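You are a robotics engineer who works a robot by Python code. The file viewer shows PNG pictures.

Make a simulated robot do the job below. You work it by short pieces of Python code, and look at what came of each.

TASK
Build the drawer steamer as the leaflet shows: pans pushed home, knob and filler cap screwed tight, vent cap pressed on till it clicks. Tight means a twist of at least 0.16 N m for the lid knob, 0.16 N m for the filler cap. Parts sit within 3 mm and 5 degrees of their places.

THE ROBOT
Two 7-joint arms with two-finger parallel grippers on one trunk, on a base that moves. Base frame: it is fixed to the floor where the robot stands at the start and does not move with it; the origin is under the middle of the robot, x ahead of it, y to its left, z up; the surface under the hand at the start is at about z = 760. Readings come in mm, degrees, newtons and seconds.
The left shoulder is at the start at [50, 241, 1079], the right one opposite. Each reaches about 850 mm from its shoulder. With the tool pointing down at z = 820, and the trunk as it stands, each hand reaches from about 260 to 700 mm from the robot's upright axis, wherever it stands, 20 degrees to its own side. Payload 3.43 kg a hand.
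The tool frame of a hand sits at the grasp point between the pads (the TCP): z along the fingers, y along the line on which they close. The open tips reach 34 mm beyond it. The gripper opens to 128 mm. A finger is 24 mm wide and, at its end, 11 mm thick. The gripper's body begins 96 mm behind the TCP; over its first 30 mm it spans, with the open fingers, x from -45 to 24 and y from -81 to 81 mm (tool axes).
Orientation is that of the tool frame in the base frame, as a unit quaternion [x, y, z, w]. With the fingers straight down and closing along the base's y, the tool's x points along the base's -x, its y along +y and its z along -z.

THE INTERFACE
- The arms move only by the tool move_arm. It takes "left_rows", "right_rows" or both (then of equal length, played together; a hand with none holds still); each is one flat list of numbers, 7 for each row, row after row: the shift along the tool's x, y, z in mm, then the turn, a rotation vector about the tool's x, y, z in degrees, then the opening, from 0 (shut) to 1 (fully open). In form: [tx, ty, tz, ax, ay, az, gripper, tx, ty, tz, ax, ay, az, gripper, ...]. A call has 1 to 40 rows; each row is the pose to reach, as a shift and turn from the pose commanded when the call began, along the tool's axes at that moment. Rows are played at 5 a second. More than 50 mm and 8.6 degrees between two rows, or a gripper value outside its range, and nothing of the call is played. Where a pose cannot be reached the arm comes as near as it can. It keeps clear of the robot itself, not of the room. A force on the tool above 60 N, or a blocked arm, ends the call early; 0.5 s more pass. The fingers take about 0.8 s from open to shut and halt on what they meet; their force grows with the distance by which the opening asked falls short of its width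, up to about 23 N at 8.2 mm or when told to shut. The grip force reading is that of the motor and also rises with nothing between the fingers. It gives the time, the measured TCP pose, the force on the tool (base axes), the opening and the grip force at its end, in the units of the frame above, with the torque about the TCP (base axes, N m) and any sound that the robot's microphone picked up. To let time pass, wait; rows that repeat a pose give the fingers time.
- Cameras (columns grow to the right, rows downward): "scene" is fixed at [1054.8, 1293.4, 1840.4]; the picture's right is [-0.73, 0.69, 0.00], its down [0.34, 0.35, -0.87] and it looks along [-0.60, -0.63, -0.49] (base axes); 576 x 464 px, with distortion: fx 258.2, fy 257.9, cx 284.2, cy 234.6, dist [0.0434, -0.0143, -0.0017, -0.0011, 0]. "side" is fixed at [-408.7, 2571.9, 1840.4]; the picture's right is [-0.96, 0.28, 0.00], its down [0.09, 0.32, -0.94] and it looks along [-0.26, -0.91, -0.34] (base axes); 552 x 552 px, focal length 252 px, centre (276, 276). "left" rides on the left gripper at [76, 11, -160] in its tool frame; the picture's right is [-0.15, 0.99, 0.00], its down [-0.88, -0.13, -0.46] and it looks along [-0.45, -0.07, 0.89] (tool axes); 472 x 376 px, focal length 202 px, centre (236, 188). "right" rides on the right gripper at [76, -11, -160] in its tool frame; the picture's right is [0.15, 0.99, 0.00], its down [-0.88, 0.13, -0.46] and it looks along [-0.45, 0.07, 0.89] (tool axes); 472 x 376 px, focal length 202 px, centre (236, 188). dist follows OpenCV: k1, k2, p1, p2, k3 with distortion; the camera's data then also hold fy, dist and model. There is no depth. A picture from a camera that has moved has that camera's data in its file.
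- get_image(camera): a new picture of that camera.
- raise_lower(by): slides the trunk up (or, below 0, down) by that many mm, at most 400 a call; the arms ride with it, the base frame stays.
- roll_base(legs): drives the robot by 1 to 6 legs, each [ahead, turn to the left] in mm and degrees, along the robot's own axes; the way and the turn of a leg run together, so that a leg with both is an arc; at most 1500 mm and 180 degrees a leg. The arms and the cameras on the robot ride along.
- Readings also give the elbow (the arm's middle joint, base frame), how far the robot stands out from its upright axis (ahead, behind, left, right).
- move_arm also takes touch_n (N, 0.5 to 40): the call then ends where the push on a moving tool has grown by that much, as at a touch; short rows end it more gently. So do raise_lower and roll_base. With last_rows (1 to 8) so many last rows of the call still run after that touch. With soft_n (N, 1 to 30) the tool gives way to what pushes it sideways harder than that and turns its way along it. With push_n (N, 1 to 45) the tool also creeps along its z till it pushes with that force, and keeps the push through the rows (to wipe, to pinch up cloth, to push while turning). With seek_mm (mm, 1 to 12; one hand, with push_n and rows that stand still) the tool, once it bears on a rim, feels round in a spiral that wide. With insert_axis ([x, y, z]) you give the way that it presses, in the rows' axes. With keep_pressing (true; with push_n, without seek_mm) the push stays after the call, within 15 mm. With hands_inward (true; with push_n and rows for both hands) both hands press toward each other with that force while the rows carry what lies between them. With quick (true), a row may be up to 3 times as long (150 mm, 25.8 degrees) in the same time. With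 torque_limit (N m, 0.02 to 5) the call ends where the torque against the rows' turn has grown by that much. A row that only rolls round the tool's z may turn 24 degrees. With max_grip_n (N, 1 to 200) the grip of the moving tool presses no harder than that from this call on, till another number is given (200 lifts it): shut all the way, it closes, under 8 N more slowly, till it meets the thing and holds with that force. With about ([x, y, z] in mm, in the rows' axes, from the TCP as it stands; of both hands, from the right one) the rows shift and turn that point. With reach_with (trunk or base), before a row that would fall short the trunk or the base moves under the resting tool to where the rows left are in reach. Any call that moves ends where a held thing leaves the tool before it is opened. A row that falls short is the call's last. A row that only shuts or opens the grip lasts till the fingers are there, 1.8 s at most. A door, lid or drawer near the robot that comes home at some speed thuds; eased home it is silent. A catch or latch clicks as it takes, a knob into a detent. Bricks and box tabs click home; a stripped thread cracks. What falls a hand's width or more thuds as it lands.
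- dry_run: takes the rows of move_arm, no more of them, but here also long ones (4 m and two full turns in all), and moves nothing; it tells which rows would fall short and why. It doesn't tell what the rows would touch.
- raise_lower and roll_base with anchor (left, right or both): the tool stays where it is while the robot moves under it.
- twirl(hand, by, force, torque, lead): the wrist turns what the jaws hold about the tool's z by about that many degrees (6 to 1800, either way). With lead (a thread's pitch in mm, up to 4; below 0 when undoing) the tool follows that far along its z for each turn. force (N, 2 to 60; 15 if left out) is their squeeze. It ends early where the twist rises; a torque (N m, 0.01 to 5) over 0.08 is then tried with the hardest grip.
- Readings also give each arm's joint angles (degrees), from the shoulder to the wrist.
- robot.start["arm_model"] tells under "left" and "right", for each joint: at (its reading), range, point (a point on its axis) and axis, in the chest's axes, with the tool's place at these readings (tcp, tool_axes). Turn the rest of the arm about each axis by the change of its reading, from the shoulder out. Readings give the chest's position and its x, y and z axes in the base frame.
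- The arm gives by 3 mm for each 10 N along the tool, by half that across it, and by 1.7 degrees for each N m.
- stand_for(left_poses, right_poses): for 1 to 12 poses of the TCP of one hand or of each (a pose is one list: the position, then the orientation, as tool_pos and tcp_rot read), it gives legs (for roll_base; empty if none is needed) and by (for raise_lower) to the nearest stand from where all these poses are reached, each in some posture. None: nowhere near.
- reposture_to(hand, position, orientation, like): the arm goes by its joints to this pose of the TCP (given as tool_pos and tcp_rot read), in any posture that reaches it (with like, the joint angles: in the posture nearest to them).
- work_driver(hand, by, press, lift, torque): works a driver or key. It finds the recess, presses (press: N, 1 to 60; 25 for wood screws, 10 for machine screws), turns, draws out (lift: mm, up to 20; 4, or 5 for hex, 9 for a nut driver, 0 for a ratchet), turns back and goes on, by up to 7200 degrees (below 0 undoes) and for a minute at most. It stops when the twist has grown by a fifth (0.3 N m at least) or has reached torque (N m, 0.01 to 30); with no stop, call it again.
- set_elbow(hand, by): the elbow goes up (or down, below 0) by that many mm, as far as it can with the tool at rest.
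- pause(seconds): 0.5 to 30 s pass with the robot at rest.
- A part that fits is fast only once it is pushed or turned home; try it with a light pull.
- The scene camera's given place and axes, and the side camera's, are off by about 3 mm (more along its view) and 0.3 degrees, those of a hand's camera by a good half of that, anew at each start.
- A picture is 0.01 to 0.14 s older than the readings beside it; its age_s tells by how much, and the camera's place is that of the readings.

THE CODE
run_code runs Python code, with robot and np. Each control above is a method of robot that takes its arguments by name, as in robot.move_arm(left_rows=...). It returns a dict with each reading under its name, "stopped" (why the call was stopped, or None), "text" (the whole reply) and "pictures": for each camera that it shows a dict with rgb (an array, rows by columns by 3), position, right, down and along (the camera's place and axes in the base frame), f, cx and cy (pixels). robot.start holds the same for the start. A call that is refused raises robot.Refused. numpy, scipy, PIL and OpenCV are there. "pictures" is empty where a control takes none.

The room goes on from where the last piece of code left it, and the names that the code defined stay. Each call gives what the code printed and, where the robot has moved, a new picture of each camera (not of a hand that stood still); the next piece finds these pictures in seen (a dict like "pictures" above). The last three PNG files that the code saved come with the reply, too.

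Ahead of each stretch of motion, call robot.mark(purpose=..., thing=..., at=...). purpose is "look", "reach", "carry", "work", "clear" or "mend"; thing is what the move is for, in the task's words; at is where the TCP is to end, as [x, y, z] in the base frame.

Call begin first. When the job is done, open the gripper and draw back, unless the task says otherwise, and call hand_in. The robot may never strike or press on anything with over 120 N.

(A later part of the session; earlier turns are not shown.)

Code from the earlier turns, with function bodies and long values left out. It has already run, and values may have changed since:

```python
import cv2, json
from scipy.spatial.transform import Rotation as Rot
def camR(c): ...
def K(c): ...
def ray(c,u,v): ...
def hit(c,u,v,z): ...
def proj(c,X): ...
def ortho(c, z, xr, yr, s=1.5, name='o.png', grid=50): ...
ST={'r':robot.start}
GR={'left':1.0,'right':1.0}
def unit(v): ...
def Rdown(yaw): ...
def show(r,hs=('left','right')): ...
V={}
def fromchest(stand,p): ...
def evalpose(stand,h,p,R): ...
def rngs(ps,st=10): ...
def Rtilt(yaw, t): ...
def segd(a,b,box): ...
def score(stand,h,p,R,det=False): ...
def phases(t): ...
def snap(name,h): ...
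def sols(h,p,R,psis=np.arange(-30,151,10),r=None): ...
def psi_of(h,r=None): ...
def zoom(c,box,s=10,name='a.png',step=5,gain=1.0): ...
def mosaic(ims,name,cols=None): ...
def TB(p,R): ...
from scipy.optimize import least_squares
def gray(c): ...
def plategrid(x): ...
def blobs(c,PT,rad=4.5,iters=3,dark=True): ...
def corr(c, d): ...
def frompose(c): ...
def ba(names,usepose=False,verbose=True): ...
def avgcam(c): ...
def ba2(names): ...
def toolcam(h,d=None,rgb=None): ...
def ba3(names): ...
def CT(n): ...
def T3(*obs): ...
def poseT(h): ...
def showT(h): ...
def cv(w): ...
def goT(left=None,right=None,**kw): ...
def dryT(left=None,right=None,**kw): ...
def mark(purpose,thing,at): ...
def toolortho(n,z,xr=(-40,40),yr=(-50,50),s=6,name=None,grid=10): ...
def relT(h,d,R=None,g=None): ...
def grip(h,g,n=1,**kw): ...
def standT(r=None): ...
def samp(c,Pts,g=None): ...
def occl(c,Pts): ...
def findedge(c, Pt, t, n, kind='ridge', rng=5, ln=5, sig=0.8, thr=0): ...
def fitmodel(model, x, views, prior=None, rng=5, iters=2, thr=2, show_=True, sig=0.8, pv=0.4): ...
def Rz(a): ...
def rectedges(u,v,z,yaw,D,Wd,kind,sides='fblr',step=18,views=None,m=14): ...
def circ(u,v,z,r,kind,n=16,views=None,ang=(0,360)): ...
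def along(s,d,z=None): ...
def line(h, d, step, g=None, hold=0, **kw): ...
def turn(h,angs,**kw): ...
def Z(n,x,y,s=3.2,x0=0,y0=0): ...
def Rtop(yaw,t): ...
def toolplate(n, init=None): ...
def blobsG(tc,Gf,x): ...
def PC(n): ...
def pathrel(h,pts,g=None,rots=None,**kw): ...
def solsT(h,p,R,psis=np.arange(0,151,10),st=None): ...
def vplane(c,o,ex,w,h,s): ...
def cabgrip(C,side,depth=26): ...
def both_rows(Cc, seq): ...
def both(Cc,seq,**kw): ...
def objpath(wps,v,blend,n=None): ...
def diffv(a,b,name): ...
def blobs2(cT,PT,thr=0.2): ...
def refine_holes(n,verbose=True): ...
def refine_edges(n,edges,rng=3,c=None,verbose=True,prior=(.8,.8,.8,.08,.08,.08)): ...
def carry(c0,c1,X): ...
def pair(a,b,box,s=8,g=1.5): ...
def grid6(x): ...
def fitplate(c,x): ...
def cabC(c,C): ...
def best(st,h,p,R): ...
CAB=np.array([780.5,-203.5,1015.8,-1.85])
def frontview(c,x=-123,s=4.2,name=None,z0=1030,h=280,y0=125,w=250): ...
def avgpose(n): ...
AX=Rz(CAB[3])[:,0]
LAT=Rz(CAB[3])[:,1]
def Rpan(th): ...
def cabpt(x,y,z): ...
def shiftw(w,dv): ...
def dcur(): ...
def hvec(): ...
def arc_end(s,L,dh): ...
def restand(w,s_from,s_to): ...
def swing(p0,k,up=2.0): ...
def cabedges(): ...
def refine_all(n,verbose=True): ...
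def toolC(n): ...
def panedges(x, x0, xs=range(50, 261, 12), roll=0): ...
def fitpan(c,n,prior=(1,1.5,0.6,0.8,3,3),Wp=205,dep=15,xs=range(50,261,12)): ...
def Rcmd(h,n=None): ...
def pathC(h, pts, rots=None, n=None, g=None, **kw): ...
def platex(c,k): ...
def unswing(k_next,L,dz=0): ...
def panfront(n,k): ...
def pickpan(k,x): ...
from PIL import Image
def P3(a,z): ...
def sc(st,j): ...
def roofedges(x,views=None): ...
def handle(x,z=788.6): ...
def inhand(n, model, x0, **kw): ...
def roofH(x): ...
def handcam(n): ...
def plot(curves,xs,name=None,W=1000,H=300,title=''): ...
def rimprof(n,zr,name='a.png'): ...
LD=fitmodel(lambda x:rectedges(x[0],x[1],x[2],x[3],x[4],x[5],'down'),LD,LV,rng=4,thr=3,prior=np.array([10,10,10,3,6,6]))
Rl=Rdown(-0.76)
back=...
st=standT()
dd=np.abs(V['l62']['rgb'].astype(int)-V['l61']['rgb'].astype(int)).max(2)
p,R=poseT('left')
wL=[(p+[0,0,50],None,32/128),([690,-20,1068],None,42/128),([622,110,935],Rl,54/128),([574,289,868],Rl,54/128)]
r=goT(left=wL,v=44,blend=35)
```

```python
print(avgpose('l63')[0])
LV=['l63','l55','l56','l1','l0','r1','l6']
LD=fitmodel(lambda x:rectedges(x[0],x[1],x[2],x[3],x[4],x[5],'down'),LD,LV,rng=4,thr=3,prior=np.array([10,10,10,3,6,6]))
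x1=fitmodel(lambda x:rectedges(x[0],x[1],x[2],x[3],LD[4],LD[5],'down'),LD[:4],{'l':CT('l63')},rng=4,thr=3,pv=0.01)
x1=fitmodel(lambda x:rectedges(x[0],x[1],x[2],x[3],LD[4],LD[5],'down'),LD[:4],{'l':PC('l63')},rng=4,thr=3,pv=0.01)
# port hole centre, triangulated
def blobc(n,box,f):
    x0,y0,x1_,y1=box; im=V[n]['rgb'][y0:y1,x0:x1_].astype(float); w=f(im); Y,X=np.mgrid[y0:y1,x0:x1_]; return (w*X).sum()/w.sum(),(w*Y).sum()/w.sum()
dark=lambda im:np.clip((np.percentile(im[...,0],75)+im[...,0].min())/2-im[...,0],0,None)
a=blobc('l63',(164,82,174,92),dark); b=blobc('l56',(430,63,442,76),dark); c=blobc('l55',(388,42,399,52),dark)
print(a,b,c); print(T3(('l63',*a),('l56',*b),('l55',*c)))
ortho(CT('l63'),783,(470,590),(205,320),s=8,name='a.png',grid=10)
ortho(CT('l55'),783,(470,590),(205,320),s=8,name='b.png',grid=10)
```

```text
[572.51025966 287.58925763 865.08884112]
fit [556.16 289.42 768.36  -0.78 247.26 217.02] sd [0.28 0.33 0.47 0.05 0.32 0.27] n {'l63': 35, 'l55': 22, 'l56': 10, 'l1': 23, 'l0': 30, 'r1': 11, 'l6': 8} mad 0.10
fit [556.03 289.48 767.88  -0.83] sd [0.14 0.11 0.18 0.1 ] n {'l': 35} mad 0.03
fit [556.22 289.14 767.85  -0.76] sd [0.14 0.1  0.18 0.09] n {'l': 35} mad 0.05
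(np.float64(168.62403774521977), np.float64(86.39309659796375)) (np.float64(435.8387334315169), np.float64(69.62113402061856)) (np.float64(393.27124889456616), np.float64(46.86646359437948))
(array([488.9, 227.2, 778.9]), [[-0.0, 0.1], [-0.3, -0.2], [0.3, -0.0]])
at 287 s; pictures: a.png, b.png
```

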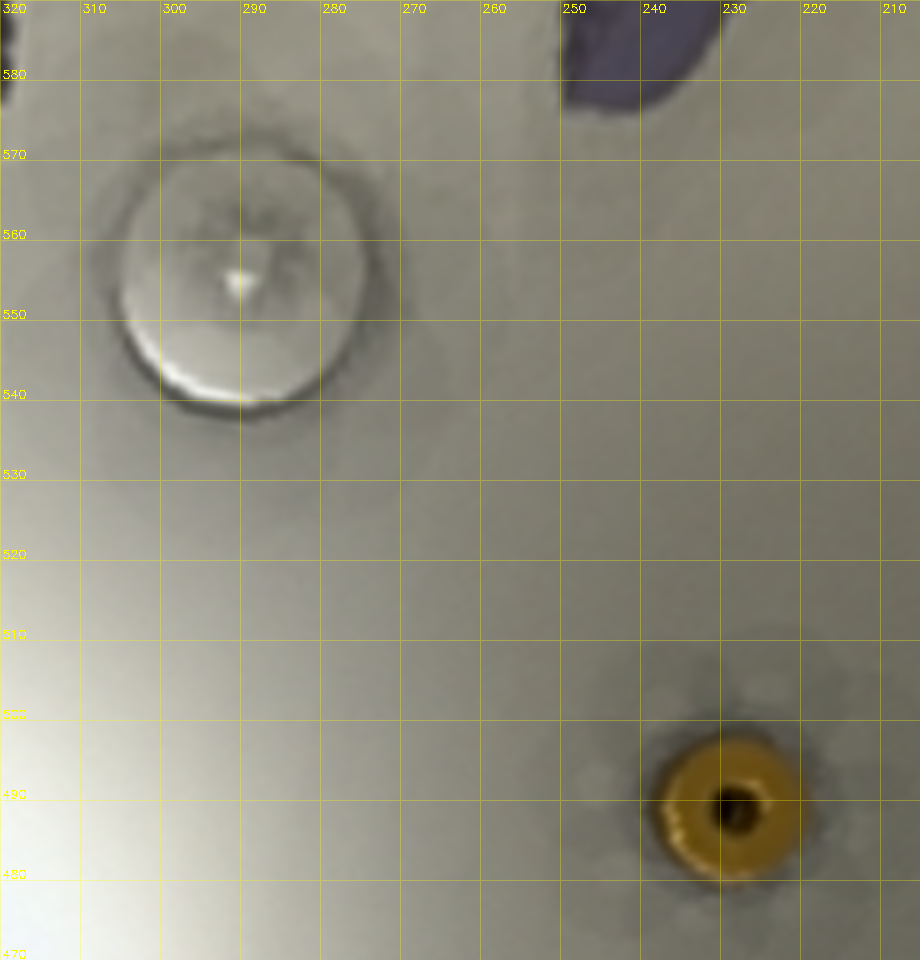

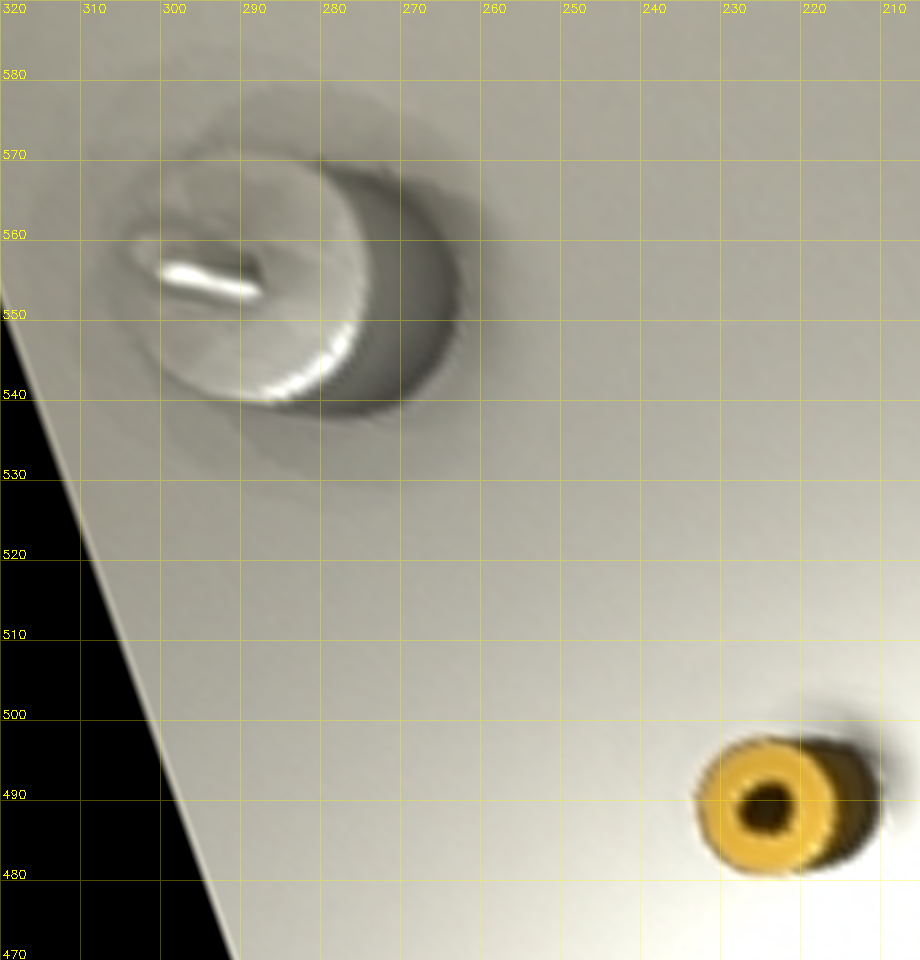

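```python
tgt=np.array([556.1,289.4,805.5]); Rg=Rdown(-0.78)
r=goT(left=[(tgt+[0,0,26],Rg),(tgt,Rg)],v=16,blend=14)
snap('l64','left'); print(avgpose('l64')[0])
def lidH(x,D=None,W=None): # centre x,y,yaw,top z, roll, pitch
    E=rectedges(0,0,0,0,247.2,217.0,'down','flr'); Q=Rot.from_euler('xyz',[x[4],x[5],x[2]],degrees=True); C=np.array([x[0],x[1],x[3]])
    return [(C+Q.apply(e[0]),Q.apply(e[1]),Q.apply(e[2]))+tuple(e[3:]) for e in E]
G0=inhand('l64',lidH,[0,0,0,-37,0,0],rng=4,thr=1.5,prior=np.array([3,3,2,2,0.3,0.3]))
zoom(V['l64'],(200,120,350,230),8,'a.png')
```

```text
t 289.6 stopped: None
left [612.8, 135.1, 805.6] [0.138, 0.99, 0.0, 0.004] F [-0.2, -0.1, 0.0] T [0.03, 0.01, 0.0] w 53.6 gf 0.1 q [87.4, 101.3, -125.8, 112.2, 73.6, -54.3, 23.3] elb [413.8, 272.0, 1222.7]
left joints allow a turn about the tool's z of: [190.0, -150.0] | trunk travel left (down, up): [-400.0, 1.0] | robot x, y, heading: [190.5, -230.9, -22.9] | stands out: [447.0, 280.0, 606.0, 612.0] | chest position: [191.9, -230.5, 1229.6] | chest axes: [[0.9202, -0.3913, 0.0], [0.3913, 0.9202, 0.0], [0.0, 0.0, 1.0]] | stops so far: 2
left T [557.  289.1 805.6] z [ 0.0079  0.001  -1.    ] y [0.0152 0.9999 0.0011] F [-0.2 -0.1  0. ] M [0.03 0.02 0.  ] psi 114 elbowT [ 329.  370. 1223.]
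[557.16295999 289.57856188 805.67341427]
fit [ -0.64  -0.51  -0.05 -37.54  -0.     0.08] sd [0.24 0.33 0.12 0.22 0.29 0.18] n {'l': 24} mad 0.01
at 290 s; pictures: scene, left, side, a.png
```

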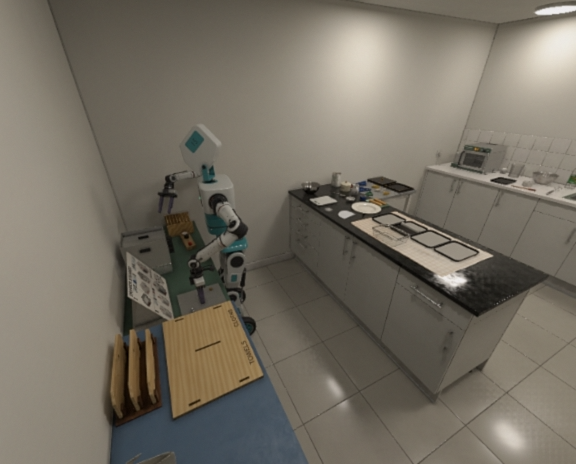

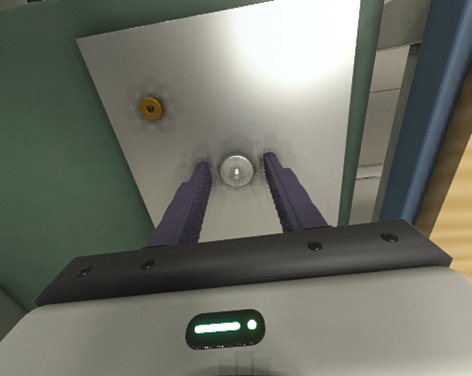

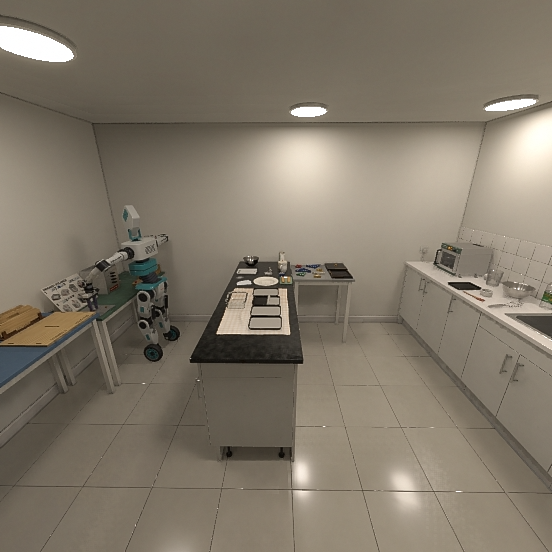

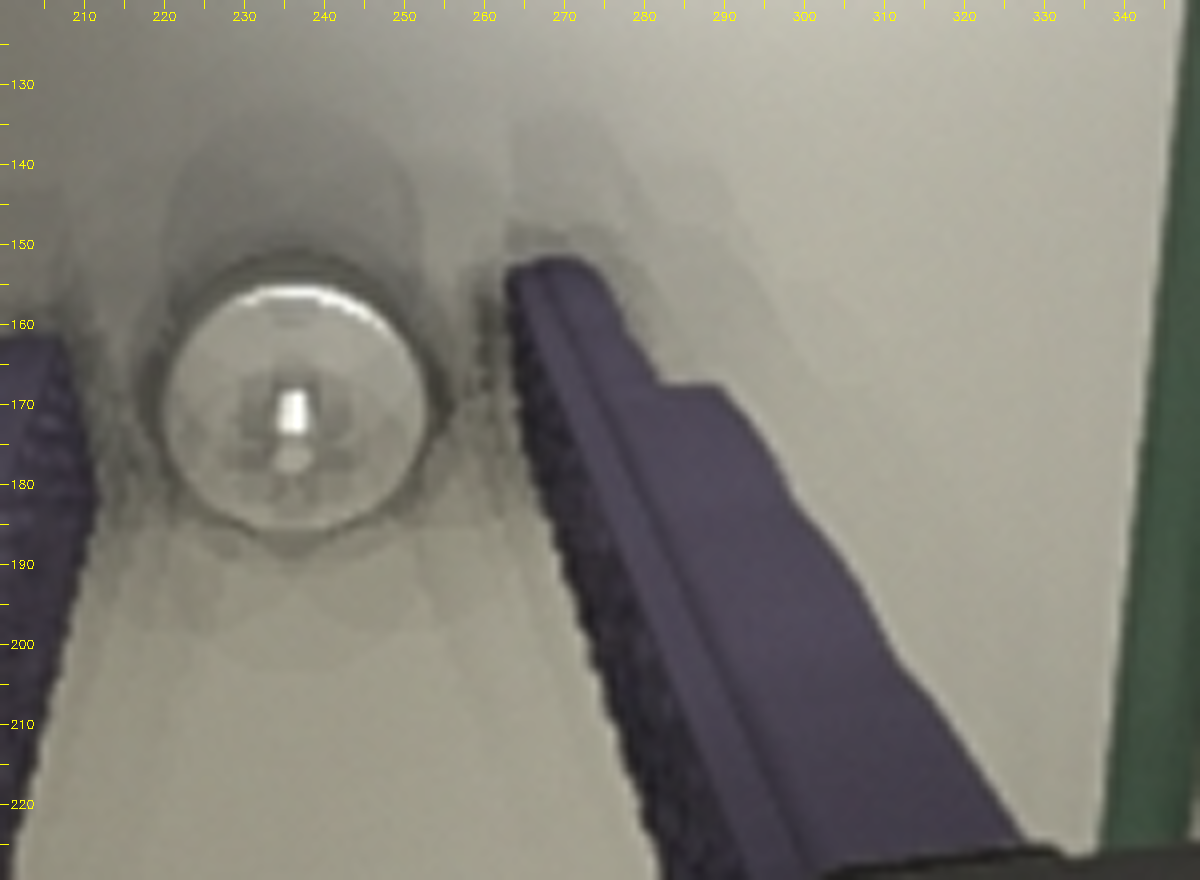

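```python
r=robot.move_arm(left_rows=[0.6,-0.3,2,0,0,0,42/128, 0.6,-0.3,2,0,0,0,0, 0.6,-0.3,2,0,0,0,0]); ST['r']=r; GR['left']=0.; show(r,['left']); showT('left')
snap('l65','left'); print(avgpose('l65')[0])
G0=inhand('l65',lidH,[0,0,0,-36,0,0],rng=4,thr=1.5,prior=np.array([3,3,2,2,0.3,0.3]))
CABL=np.array([780.3,-202.4,1015.3,-1.92])
p,R=poseT('left'); Rt=Rdown(CABL[3]-G0[2])
wL=[(p+[0,0,25],None),([580,200,880],None),([622,95,940],None),([655,68,1085],None),([720,-70,1100],Rt),(np.r_[CABL[:2]-G0[:2],1072],Rt)]
print(dryT(left=wL+[(cabpt(0,0,1050),Rt)])['text'])
```

```text
t 290.7 stopped: None
left [612.3, 135.1, 804.4] [0.137, 0.991, -0.002, 0.004] F [-0.7, 0.2, 2.7] T [-0.04, -0.01, 0.01] w 31.5 gf 22.9 q [87.2, 101.1, -125.9, 112.1, 73.7, -53.9, 23.4] elb [413.6, 271.8, 1223.4]
left joints allow a turn about the tool's z of: [190.0, -150.0] | trunk travel left (down, up): [-400.0, 1.0] | robot x, y, heading: [190.5, -230.9, -22.9] | stands out: [447.0, 280.0, 606.0, 612.0] | chest position: [191.7, -230.6, 1229.6] | chest axes: [[0.9203, -0.3913, 0.0002], [0.3913, 0.9203, 0.0002], [-0.0003, -0.0001, 1.0]] | stops so far: 2
left T [556.5 289.  804.4] z [ 0.0084 -0.003  -1.    ] y [ 0.013   0.9999 -0.0029] F [-0.7  0.   2.7] M [-0.04 -0.02  0.01] psi 116 elbowT [ 329.  370. 1223.]
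[556.54302895 288.95989259 804.47680157]
fit [ -0.65  -0.09  -0.01 -36.29  -0.     0.08] sd [0.23 0.33 0.11 0.2  0.29 0.17] n {'l': 25} mad 0.01
every row is in reach
every row is in reach
at 291 s; pictures: scene, left, side
```

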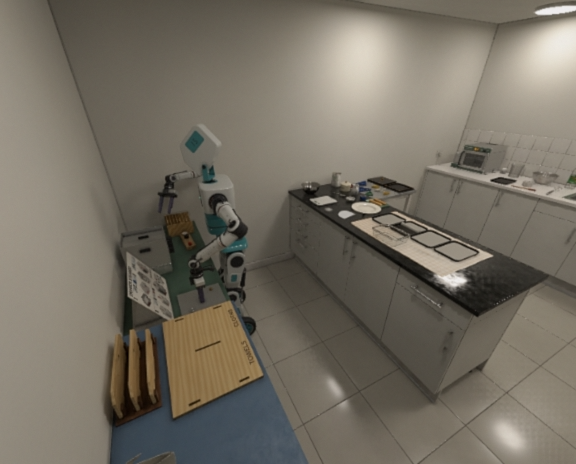

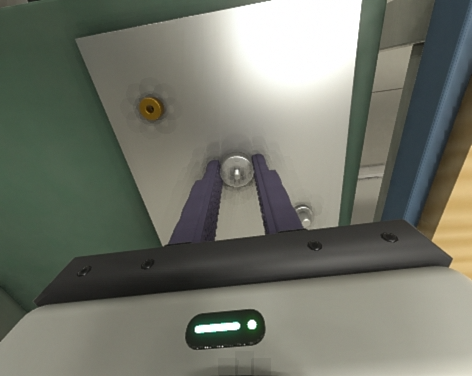

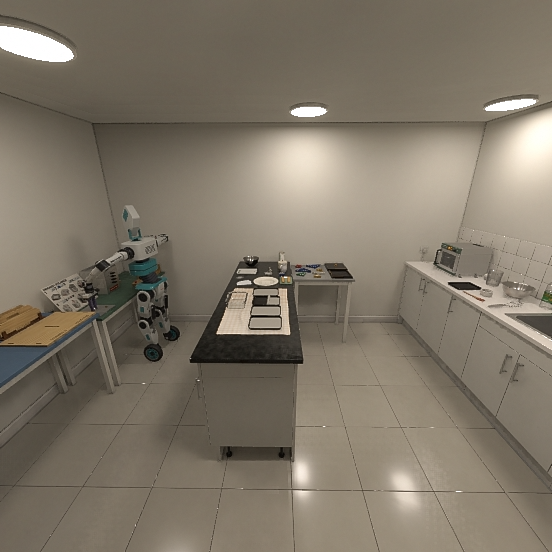

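```python
mark('carry','lid',cabpt(0,0,1054))
r=goT(left=wL,v=36,blend=35,hold=2)
snap('l66','left'); snap('r66','right')
G1=inhand('l66',lidH,G0,rng=3,thr=1.5,prior=np.array([3,3,2,1,0.5,0.5]))
p,R=toolC('l66'); print(p,R.as_matrix().round(4))
zoom(V['r66'],(140,150,300,245),8,'b.png',step=10)
```

```text
t 295.7 stopped: None
left [704.9, -400.0, 1068.3] [0.148, 0.989, 0.002, -0.001] F [0.4, -0.2, -3.9] T [-0.02, 0.01, 0.02] w 31.4 gf 22.9 q [103.1, 10.6, -97.3, 66.7, 103.8, -90.9, 61.4] elb [624.8, -111.6, 1294.0]
left joints allow a turn about the tool's z of: [230.0, -110.0] | trunk travel left (down, up): [-400.0, 1.0] | robot x, y, heading: [190.5, -230.9, -22.9] | stands out: [585.0, 280.0, 345.0, 612.0] | chest position: [192.2, -230.5, 1229.1] | chest axes: [[0.9203, -0.3913, -0.0003], [0.3913, 0.9203, -0.0001], [0.0004, 0.0, 1.0]] | stops so far: 2
left T [ 784.4 -203.9 1068.3] z [-0.0024  0.0037 -1.    ] y [0.0353 0.9994 0.0037] F [ 0.4 -0.1 -3.9] M [-0.02  0.    0.02] psi 102 elbowT [ 632.   54. 1294.]
fit [ -0.65  -0.07   0.02 -36.24   0.04   0.13] sd [0.28 0.52 0.12 0.23 0.48 0.21] n {'l': 23} mad 0.04
[   3.23017462    0.1923814  1068.7520589 ] [[-1.      0.0039 -0.0031]
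 [ 0.0039  1.      0.0028]
 [ 0.0031  0.0028 -1.    ]]
at 296 s; pictures: scene, left, side, b.png
```

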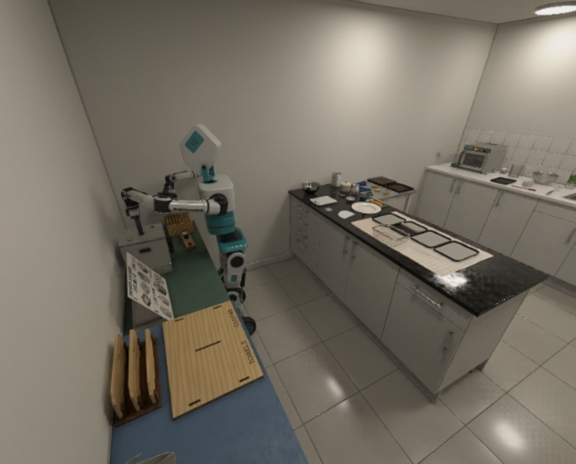

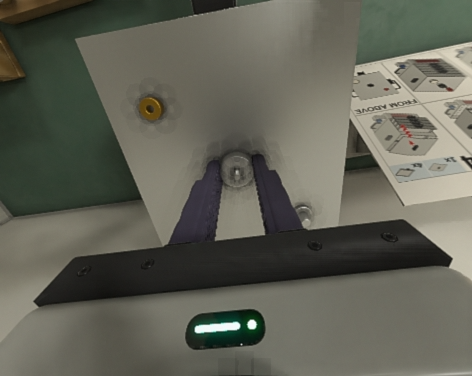

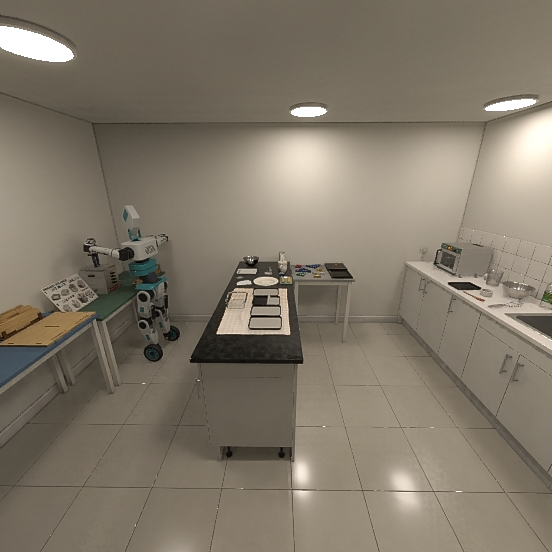

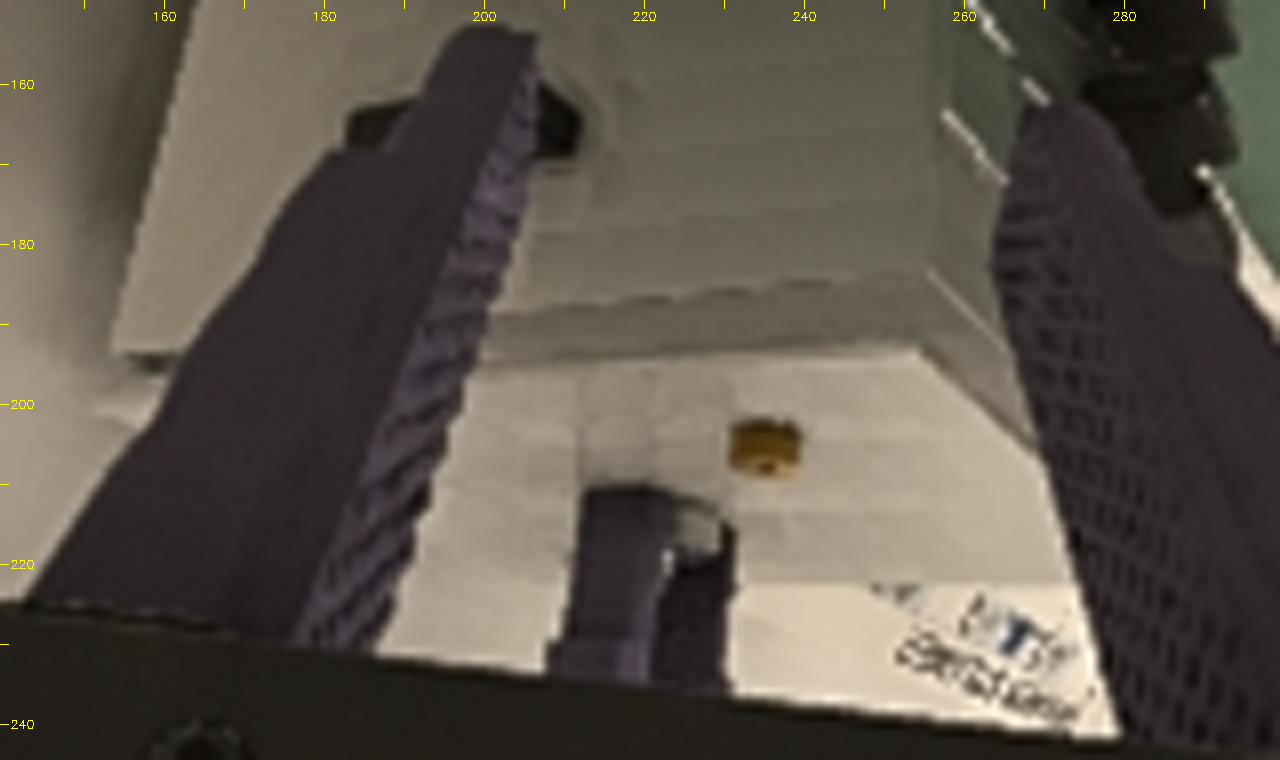

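```python
def leafhit(c,u,v):
    d=ray(c,u,v); o=np.array(c['position']); nrm=unit(np.array([1,0,-0.6])); return o+d*((np.array([720,0,770.])-o)@nrm)/(d@nrm)
def register(na,nb,ca=None):
    ca=ca or CT(na); cb=CT(nb)
    A=cv2.cvtColor(V[na]['rgb'],cv2.COLOR_RGB2GRAY); B=cv2.cvtColor(V[nb]['rgb'],cv2.COLOR_RGB2GRAY)
    m=np.zeros_like(A); m[50:205,375:465]=255; m[4:85,4:35]=255
    pts=cv2.goodFeaturesToTrack(A,80,0.02,5,mask=m).reshape(-1,2)
    P=np.array([leafhit(ca,*q) if q[0]>200 else hit(ca,*q,790) for q in pts])
    q0=proj(cb,P).astype(np.float32)
    q,stt,err=cv2.calcOpticalFlowPyrLK(A,B,pts.astype(np.float32),q0.copy(),winSize=(11,11),maxLevel=0,flags=cv2.OPTFLOW_USE_INITIAL_FLOW)
    ok=(stt.ravel()>0)&(err.ravel()<12); P,q=P[ok],q[ok]
    # tab side edges
    ob=[]
    for s in (1,-1):
        for x in (-134,-137):
            ea=findedge(ca,cabpt(x,s*25,968),AX,s*LAT,'up',4,ln=2,thr=1); eb=findedge(cb,cabpt(x,s*25,968),AX,s*LAT,'up',4,ln=2,thr=1)
            if ea and eb: ob.append((ea[0],camR(cb)@unit(eb[0]-cb['position'])))
    def f(d):
        cc=corr(cb,d); M=camR(cc)
        return np.r_[(proj(cc,P)-q).ravel()/0.3,[(P_-cc['position'])@unit(np.cross(M.T@dc,AX))/0.3 for P_,dc in ob],d/np.array([1,1,1,.12,.12,.12])]
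    s=least_squares(f,np.zeros(6),loss='soft_l1'); print(na,nb,len(P),len(ob),s.x.round(2),'mad',np.median(np.abs(f(s.x)[:2*len(P)]*0.3)).round(2))
    return corr(cb,s.x)
for na in ('l59','l60','l61'):
    ca=CT(na)
    rim=fitmodel(lambda x:rectedges(x[0],x[1],CABL[2],x[2],246,216,'down','flr'),[CABL[0],CABL[1],CABL[3]],{'l':ca},rng=2.2,pv=0.01,thr=1) if na=='l61' else None
    cb=register(na,'l66')
    x=fitmodel(lambda x:rectedges(x[0],x[1],x[2],x[3],247.2,217,'down','flr'),[783,-203.5,1032.3,-2],{'l':cb},rng=3,pv=0.01,thr=1)
print(CABL)
```

```text
l59 l66 80 1 [-0.42  0.45  0.41 -0.03 -0.05  0.02] mad 0.06
fit [ 783.38 -203.88 1032.42   -2.04] sd [0.23 0.13 0.22 0.13] n {'l': 23} mad 0.11
l60 l66 79 1 [-0.43 -0.18 -1.04  0.1  -0.08  0.03] mad 0.07
fit [ 781.64 -203.69 1033.28   -2.03] sd [0.24 0.13 0.22 0.14] n {'l': 23} mad 0.12
fit [ 780.81 -202.24   -2.1 ] sd [0.27 0.16 0.22] n {'l': 21} mad 0.19
l61 l66 68 0 [ 0.17 -0.51 -0.79 -0.   -0.06 -0.09] mad 0.13
fit [ 782.   -203.17 1032.97   -1.97] sd [0.24 0.13 0.21 0.13] n {'l': 23} mad 0.06
[ 780.3  -202.4  1015.3    -1.92]
at 296 s; pictures: none, as the robot has not moved
```

```python
zs=[1.5,3.5,5.5,7,8.3,9.5,10.7,12,13.2,14.2,15.2,16.2,17.2,18.2,19.2]
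pts=[[-1.9,1.0,-z] for z in zs]
r=pathC('left',pts,[[0,0,0.1]]*len(zs),'l66',touch_n=4)
snap('l67','left'); snap('r67','right'); print(toolC('l67')[0])
G2=inhand('l67',lidH,G1,rng=3,thr=1.5,prior=np.array([3,3,2,1,0.5,0.5]))
zoom(V['r67'],(140,150,300,245),8,'b.png',step=10)
```

```text
t 298.8 stopped: stopped in row 13 (left hand): the force on the tool changed by as much as was asked; the commanded pose now lies on the row's line, as far along as the tool got
left [702.5, -398.5, 1054.0] [0.148, 0.989, -0.002, -0.001] F [0.0, -0.4, -4.7] T [-0.05, 0.02, 0.01] w 31.4 gf 23.2 q [101.7, 11.8, -97.5, 68.9, 102.6, -89.3, 62.4] elb [626.9, -105.0, 1289.2]
left joints allow a turn about the tool's z of: [230.0, -110.0] | trunk travel left (down, up): [-400.0, 1.0] | robot x, y, heading: [190.5, -230.9, -22.9] | stands out: [582.0, 280.0, 351.0, 612.0] | chest position: [192.3, -231.7, 1228.2] | chest axes: [[0.9203, -0.3913, -0.0005], [0.3913, 0.9203, 0.0001], [0.0004, -0.0003, 1.0]] | stops so far: 2 | stopped in row 13 (left hand): the force on the tool changed by as much as was asked; the commanded pose now lies on the row's line, as far along as the tool got
left T [ 781.7 -203.1 1054. ] z [-0.0015 -0.0042 -1.    ] y [ 0.0353  0.9994 -0.0043] F [ 0.1 -0.4 -4.7] M [-0.05  0.01  0.01] psi 100 elbowT [ 633.   61. 1289.]
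[   0.74810551    0.8553223  1053.99388152]
fit [ -0.62  -0.09   0.02 -36.27   0.07  -0.38] sd [0.28 0.51 0.13 0.23 0.47 0.23] n {'l': 23} mad 0.06
at 300 s; pictures: scene, left, side, b.png
```

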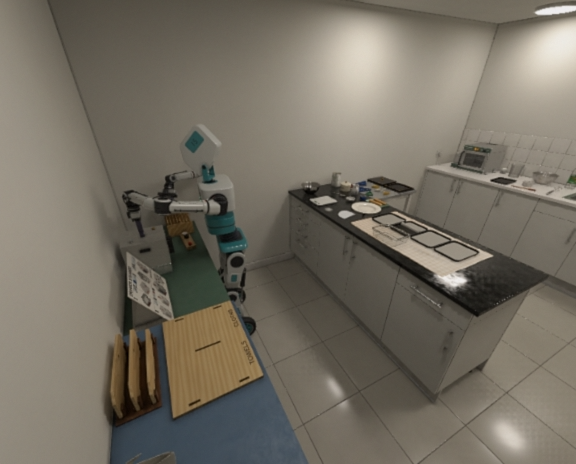

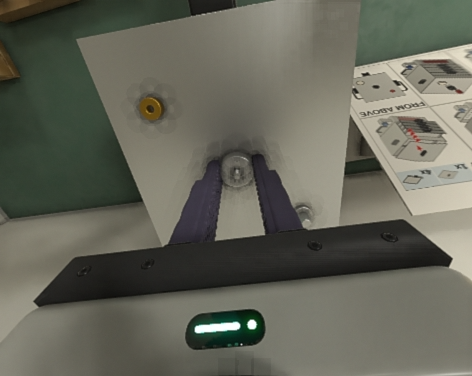

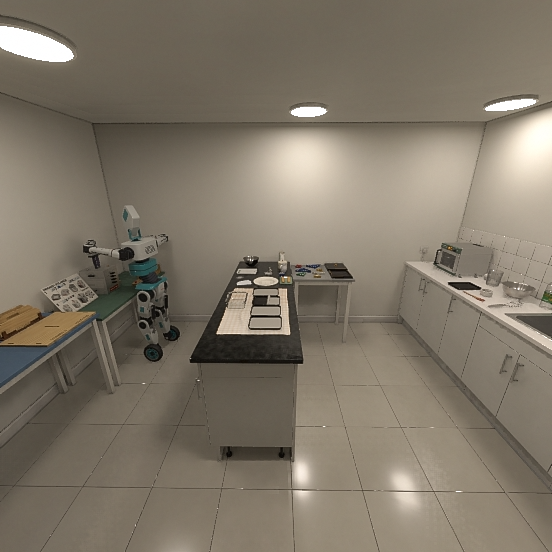

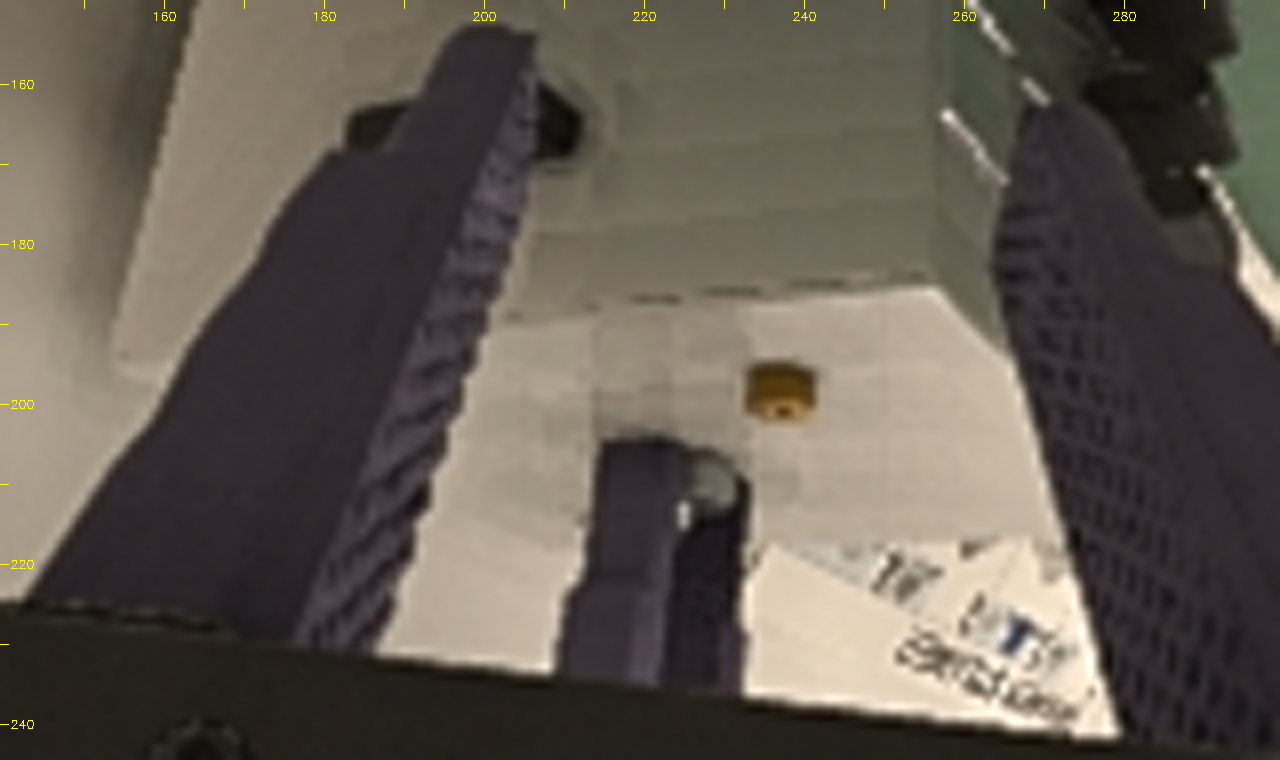

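```python
mark('clear','lid',cabpt(0,0,1100))
r=robot.move_arm(left_rows=[0,0,1.0,0,0,0,0, 0,0,1.0,0,0,0,46/128, 0,0,1.0,0,0,0,46/128]); ST['r']=r; GR['left']=46/128; show(r,['left']); showT('left')
snap('l68','left'); snap('r68','right')
LID=fitmodel(lambda x:rectedges(x[0],x[1],x[2],x[3],247.2,217,'down','flr'),[780.5,-202.6,1017.5,-2],{'l':CT('l68')},rng=3,pv=0.01,thr=1)
G3=inhand('l68',lidH,G1,rng=3,thr=1.5,prior=np.array([3,3,2,1,0.5,0.5]))
ims=[]
for n in ('r2','r3','r4','r0','l6','r6','r36','r27','l49','r5'):
    c=CT(n); q=proj(c,np.array([[499,-515,805.]]))[0]; x0=int(np.clip(q[0]-45,0,382)); y0=int(np.clip(q[1]-35,0,300))
    im=zoom(V[n],(x0,y0,x0+90,y0+70),4,name=None,step=10,gain=1.3); cv2.putText(im,n,(300,270),0,0.6,(255,255,255),2); ims.append(im)
Image.fromarray(np.vstack([np.hstack(ims[0:4]),np.hstack(ims[4:8]),np.hstack(ims[8:10]+ims[8:10])])).save('a.png')
zoom(V['r68'],(140,150,300,245),8,'b.png',step=10)
```

```text
t 300.7 stopped: None
left [702.3, -396.8, 1053.4] [0.147, 0.989, -0.001, -0.001] F [-0.7, 0.0, 0.7] T [-0.01, -0.02, -0.02] w 46.3 gf 0.1 q [101.7, 11.7, -97.5, 68.6, 102.6, -89.5, 62.3] elb [626.7, -104.8, 1288.3]
left joints allow a turn about the tool's z of: [230.0, -110.0] | trunk travel left (down, up): [-400.0, 1.0] | robot x, y, heading: [190.5, -230.9, -22.9] | stands out: [583.0, 280.0, 350.0, 612.0] | chest position: [191.9, -231.6, 1228.3] | chest axes: [[0.9203, -0.3913, 0.0], [0.3913, 0.9203, 0.0002], [0.0, -0.0002, 1.0]] | stops so far: 2
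left T [ 781.1 -201.5 1053.4] z [-0.0018 -0.0022 -1.    ] y [ 0.0333  0.9994 -0.0023] F [-0.7 -0.2  0.7] M [-0.   -0.02 -0.02] psi 100 elbowT [ 632.   61. 1288.]
fit [ 780.05 -202.62 1017.56   -1.96] sd [0.21 0.12 0.22 0.13] n {'l': 24} mad 0.10
fit [ -0.74  -1.31  -0.01 -36.61   0.1   -0.43] sd [0.24 0.51 0.12 0.23 0.47 0.22] n {'l': 24} mad 0.06
at 301 s; pictures: scene, left, side, a.png, b.png
```

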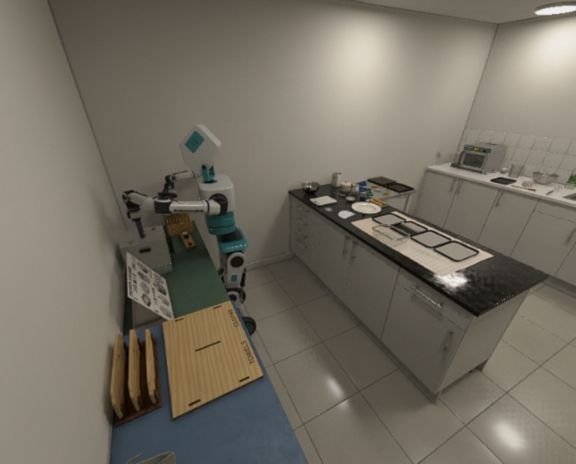

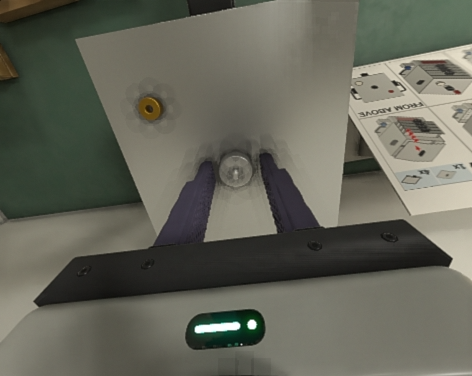

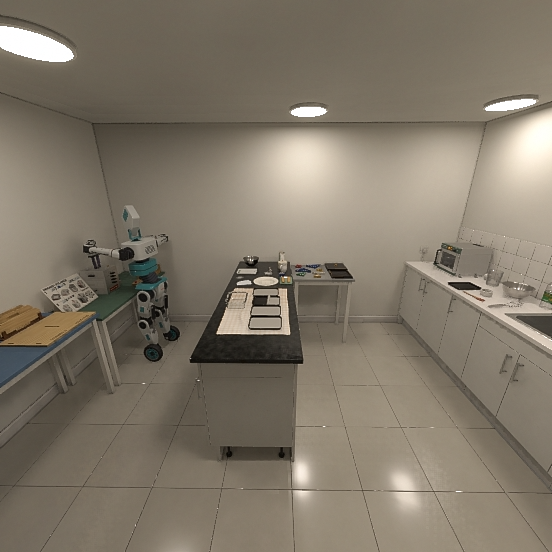

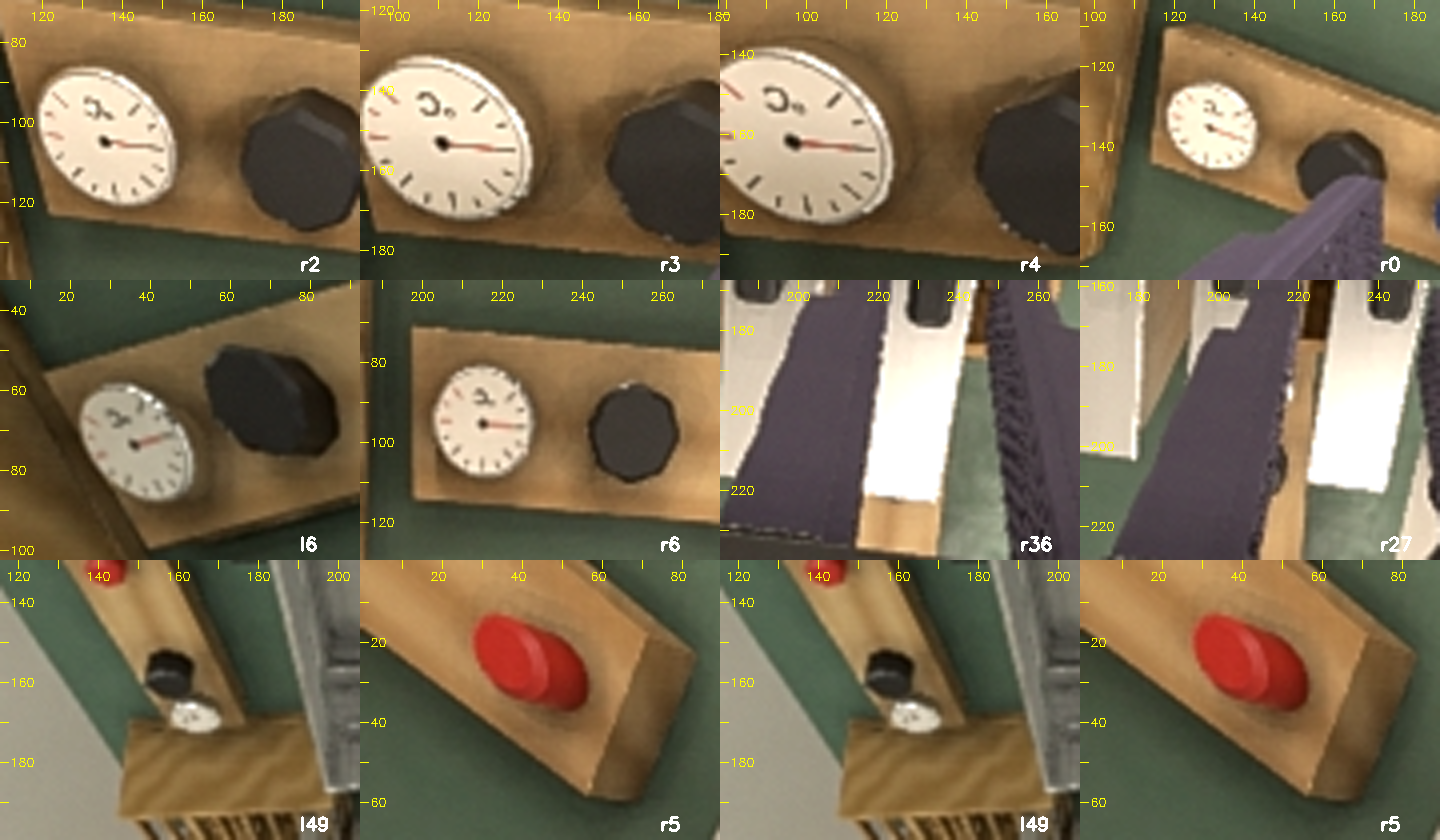

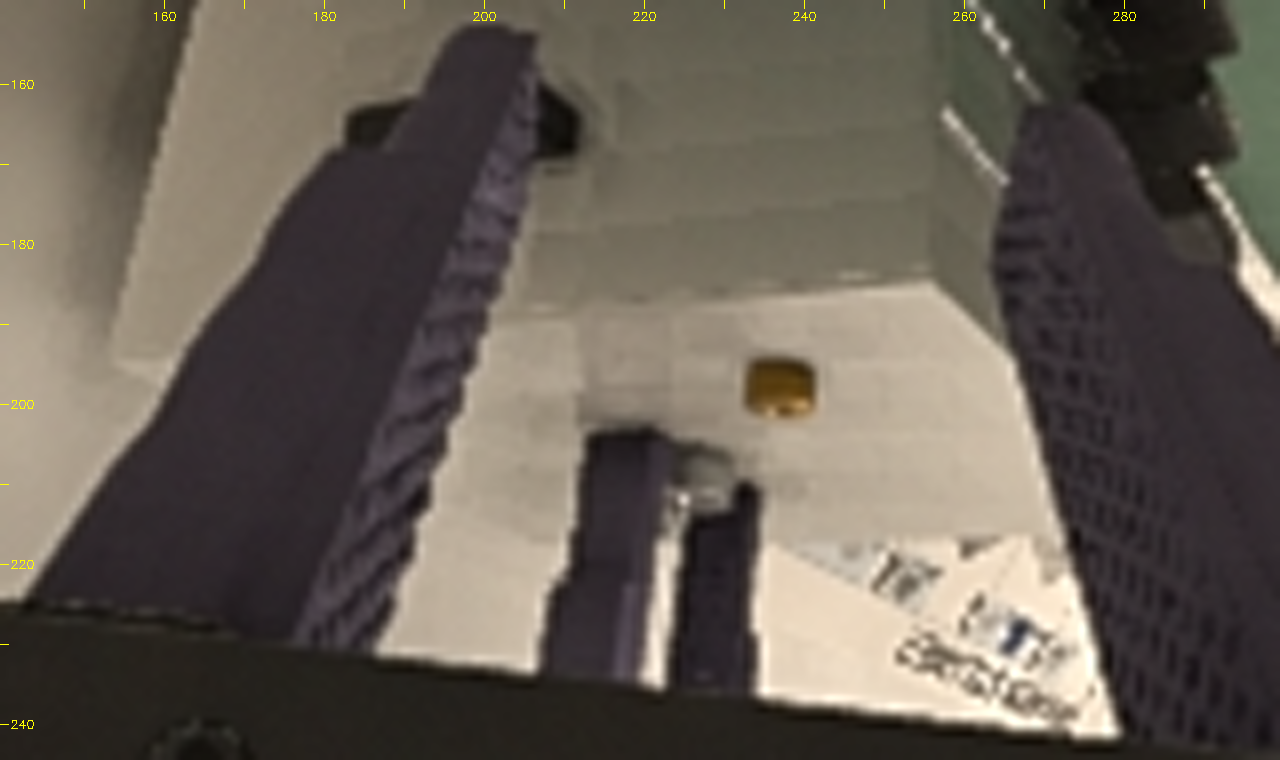

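```python
def darkc(n,u,v,h=2.5):
    x0,y0=int(round(u-h)),int(round(v-h)); return blobc(n,(x0,y0,x0+int(2*h)+1,y0+int(2*h)+1),lambda im:np.clip((im[...,0].max()+im[...,0].min())/2-im[...,0],0,None))
obs=[(n,*darkc(n,u,v)) for n,u,v in (('r2',135,104.8),('r3',111,153),('r4',96.5,162),('r6',215,95.3),('l6',36.3,73.3),('r0',129,135))]
TH,e=T3(*obs); print(TH,e)
RC=fitmodel(lambda x:circ(x[0],x[1],x[2],x[3],'up',n=20),[494,-350,815,12.5],['r6','r3','r4'],rng=3,thr=.5,prior=np.array([5,5,5,3]))
ims=[ortho(CT(n),TH[2],(465,535),(-575,-440),s=5,name=None,grid=10) for n in ('r6','r3','l6','r4')]
Image.fromarray(np.vstack([np.hstack(ims[:2]),np.hstack(ims[2:])])).save('a.png')
ims=[zoom(V['l65'],(285,195,325,235),14,None),zoom(V['l67'],(285,195,325,235),14,None)]
Image.fromarray(np.hstack(ims)).save('b.png')
ims=[]
for n in ('r41','r46','r51','r55','r54','r5','r1','l40'):
    c=CT(n); q=proj(c,np.array([[494,-350,803.]]))[0]; x0=int(np.clip(q[0]-25,0,422)); y0=int(np.clip(q[1]-25,0,300))
    im=zoom(V[n],(x0,y0,x0+50,y0+50),7,name=None,step=5,gain=1.3); cv2.putText(im,n,(290,340),0,0.6,(255,255,255),2); ims.append(im)
Image.fromarray(np.vstack([np.hstack(ims[0:4]),np.hstack(ims[4:8])])).save('c.png')
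```

```text
[ 502.2 -541.   804.3] [[0.1, -0.1], [0.2, 0.0], [0.1, 0.0], [-0.0, -0.1], [-0.0, 0.0], [-0.2, 0.0]]
fit [ 496.16 -348.27  809.78   13.02] sd [0.51 0.67 1.51 0.16] n {'r6': 10, 'r3': 13, 'r4': 15} mad 0.32
at 301 s; pictures: a.png, b.png, c.png
```

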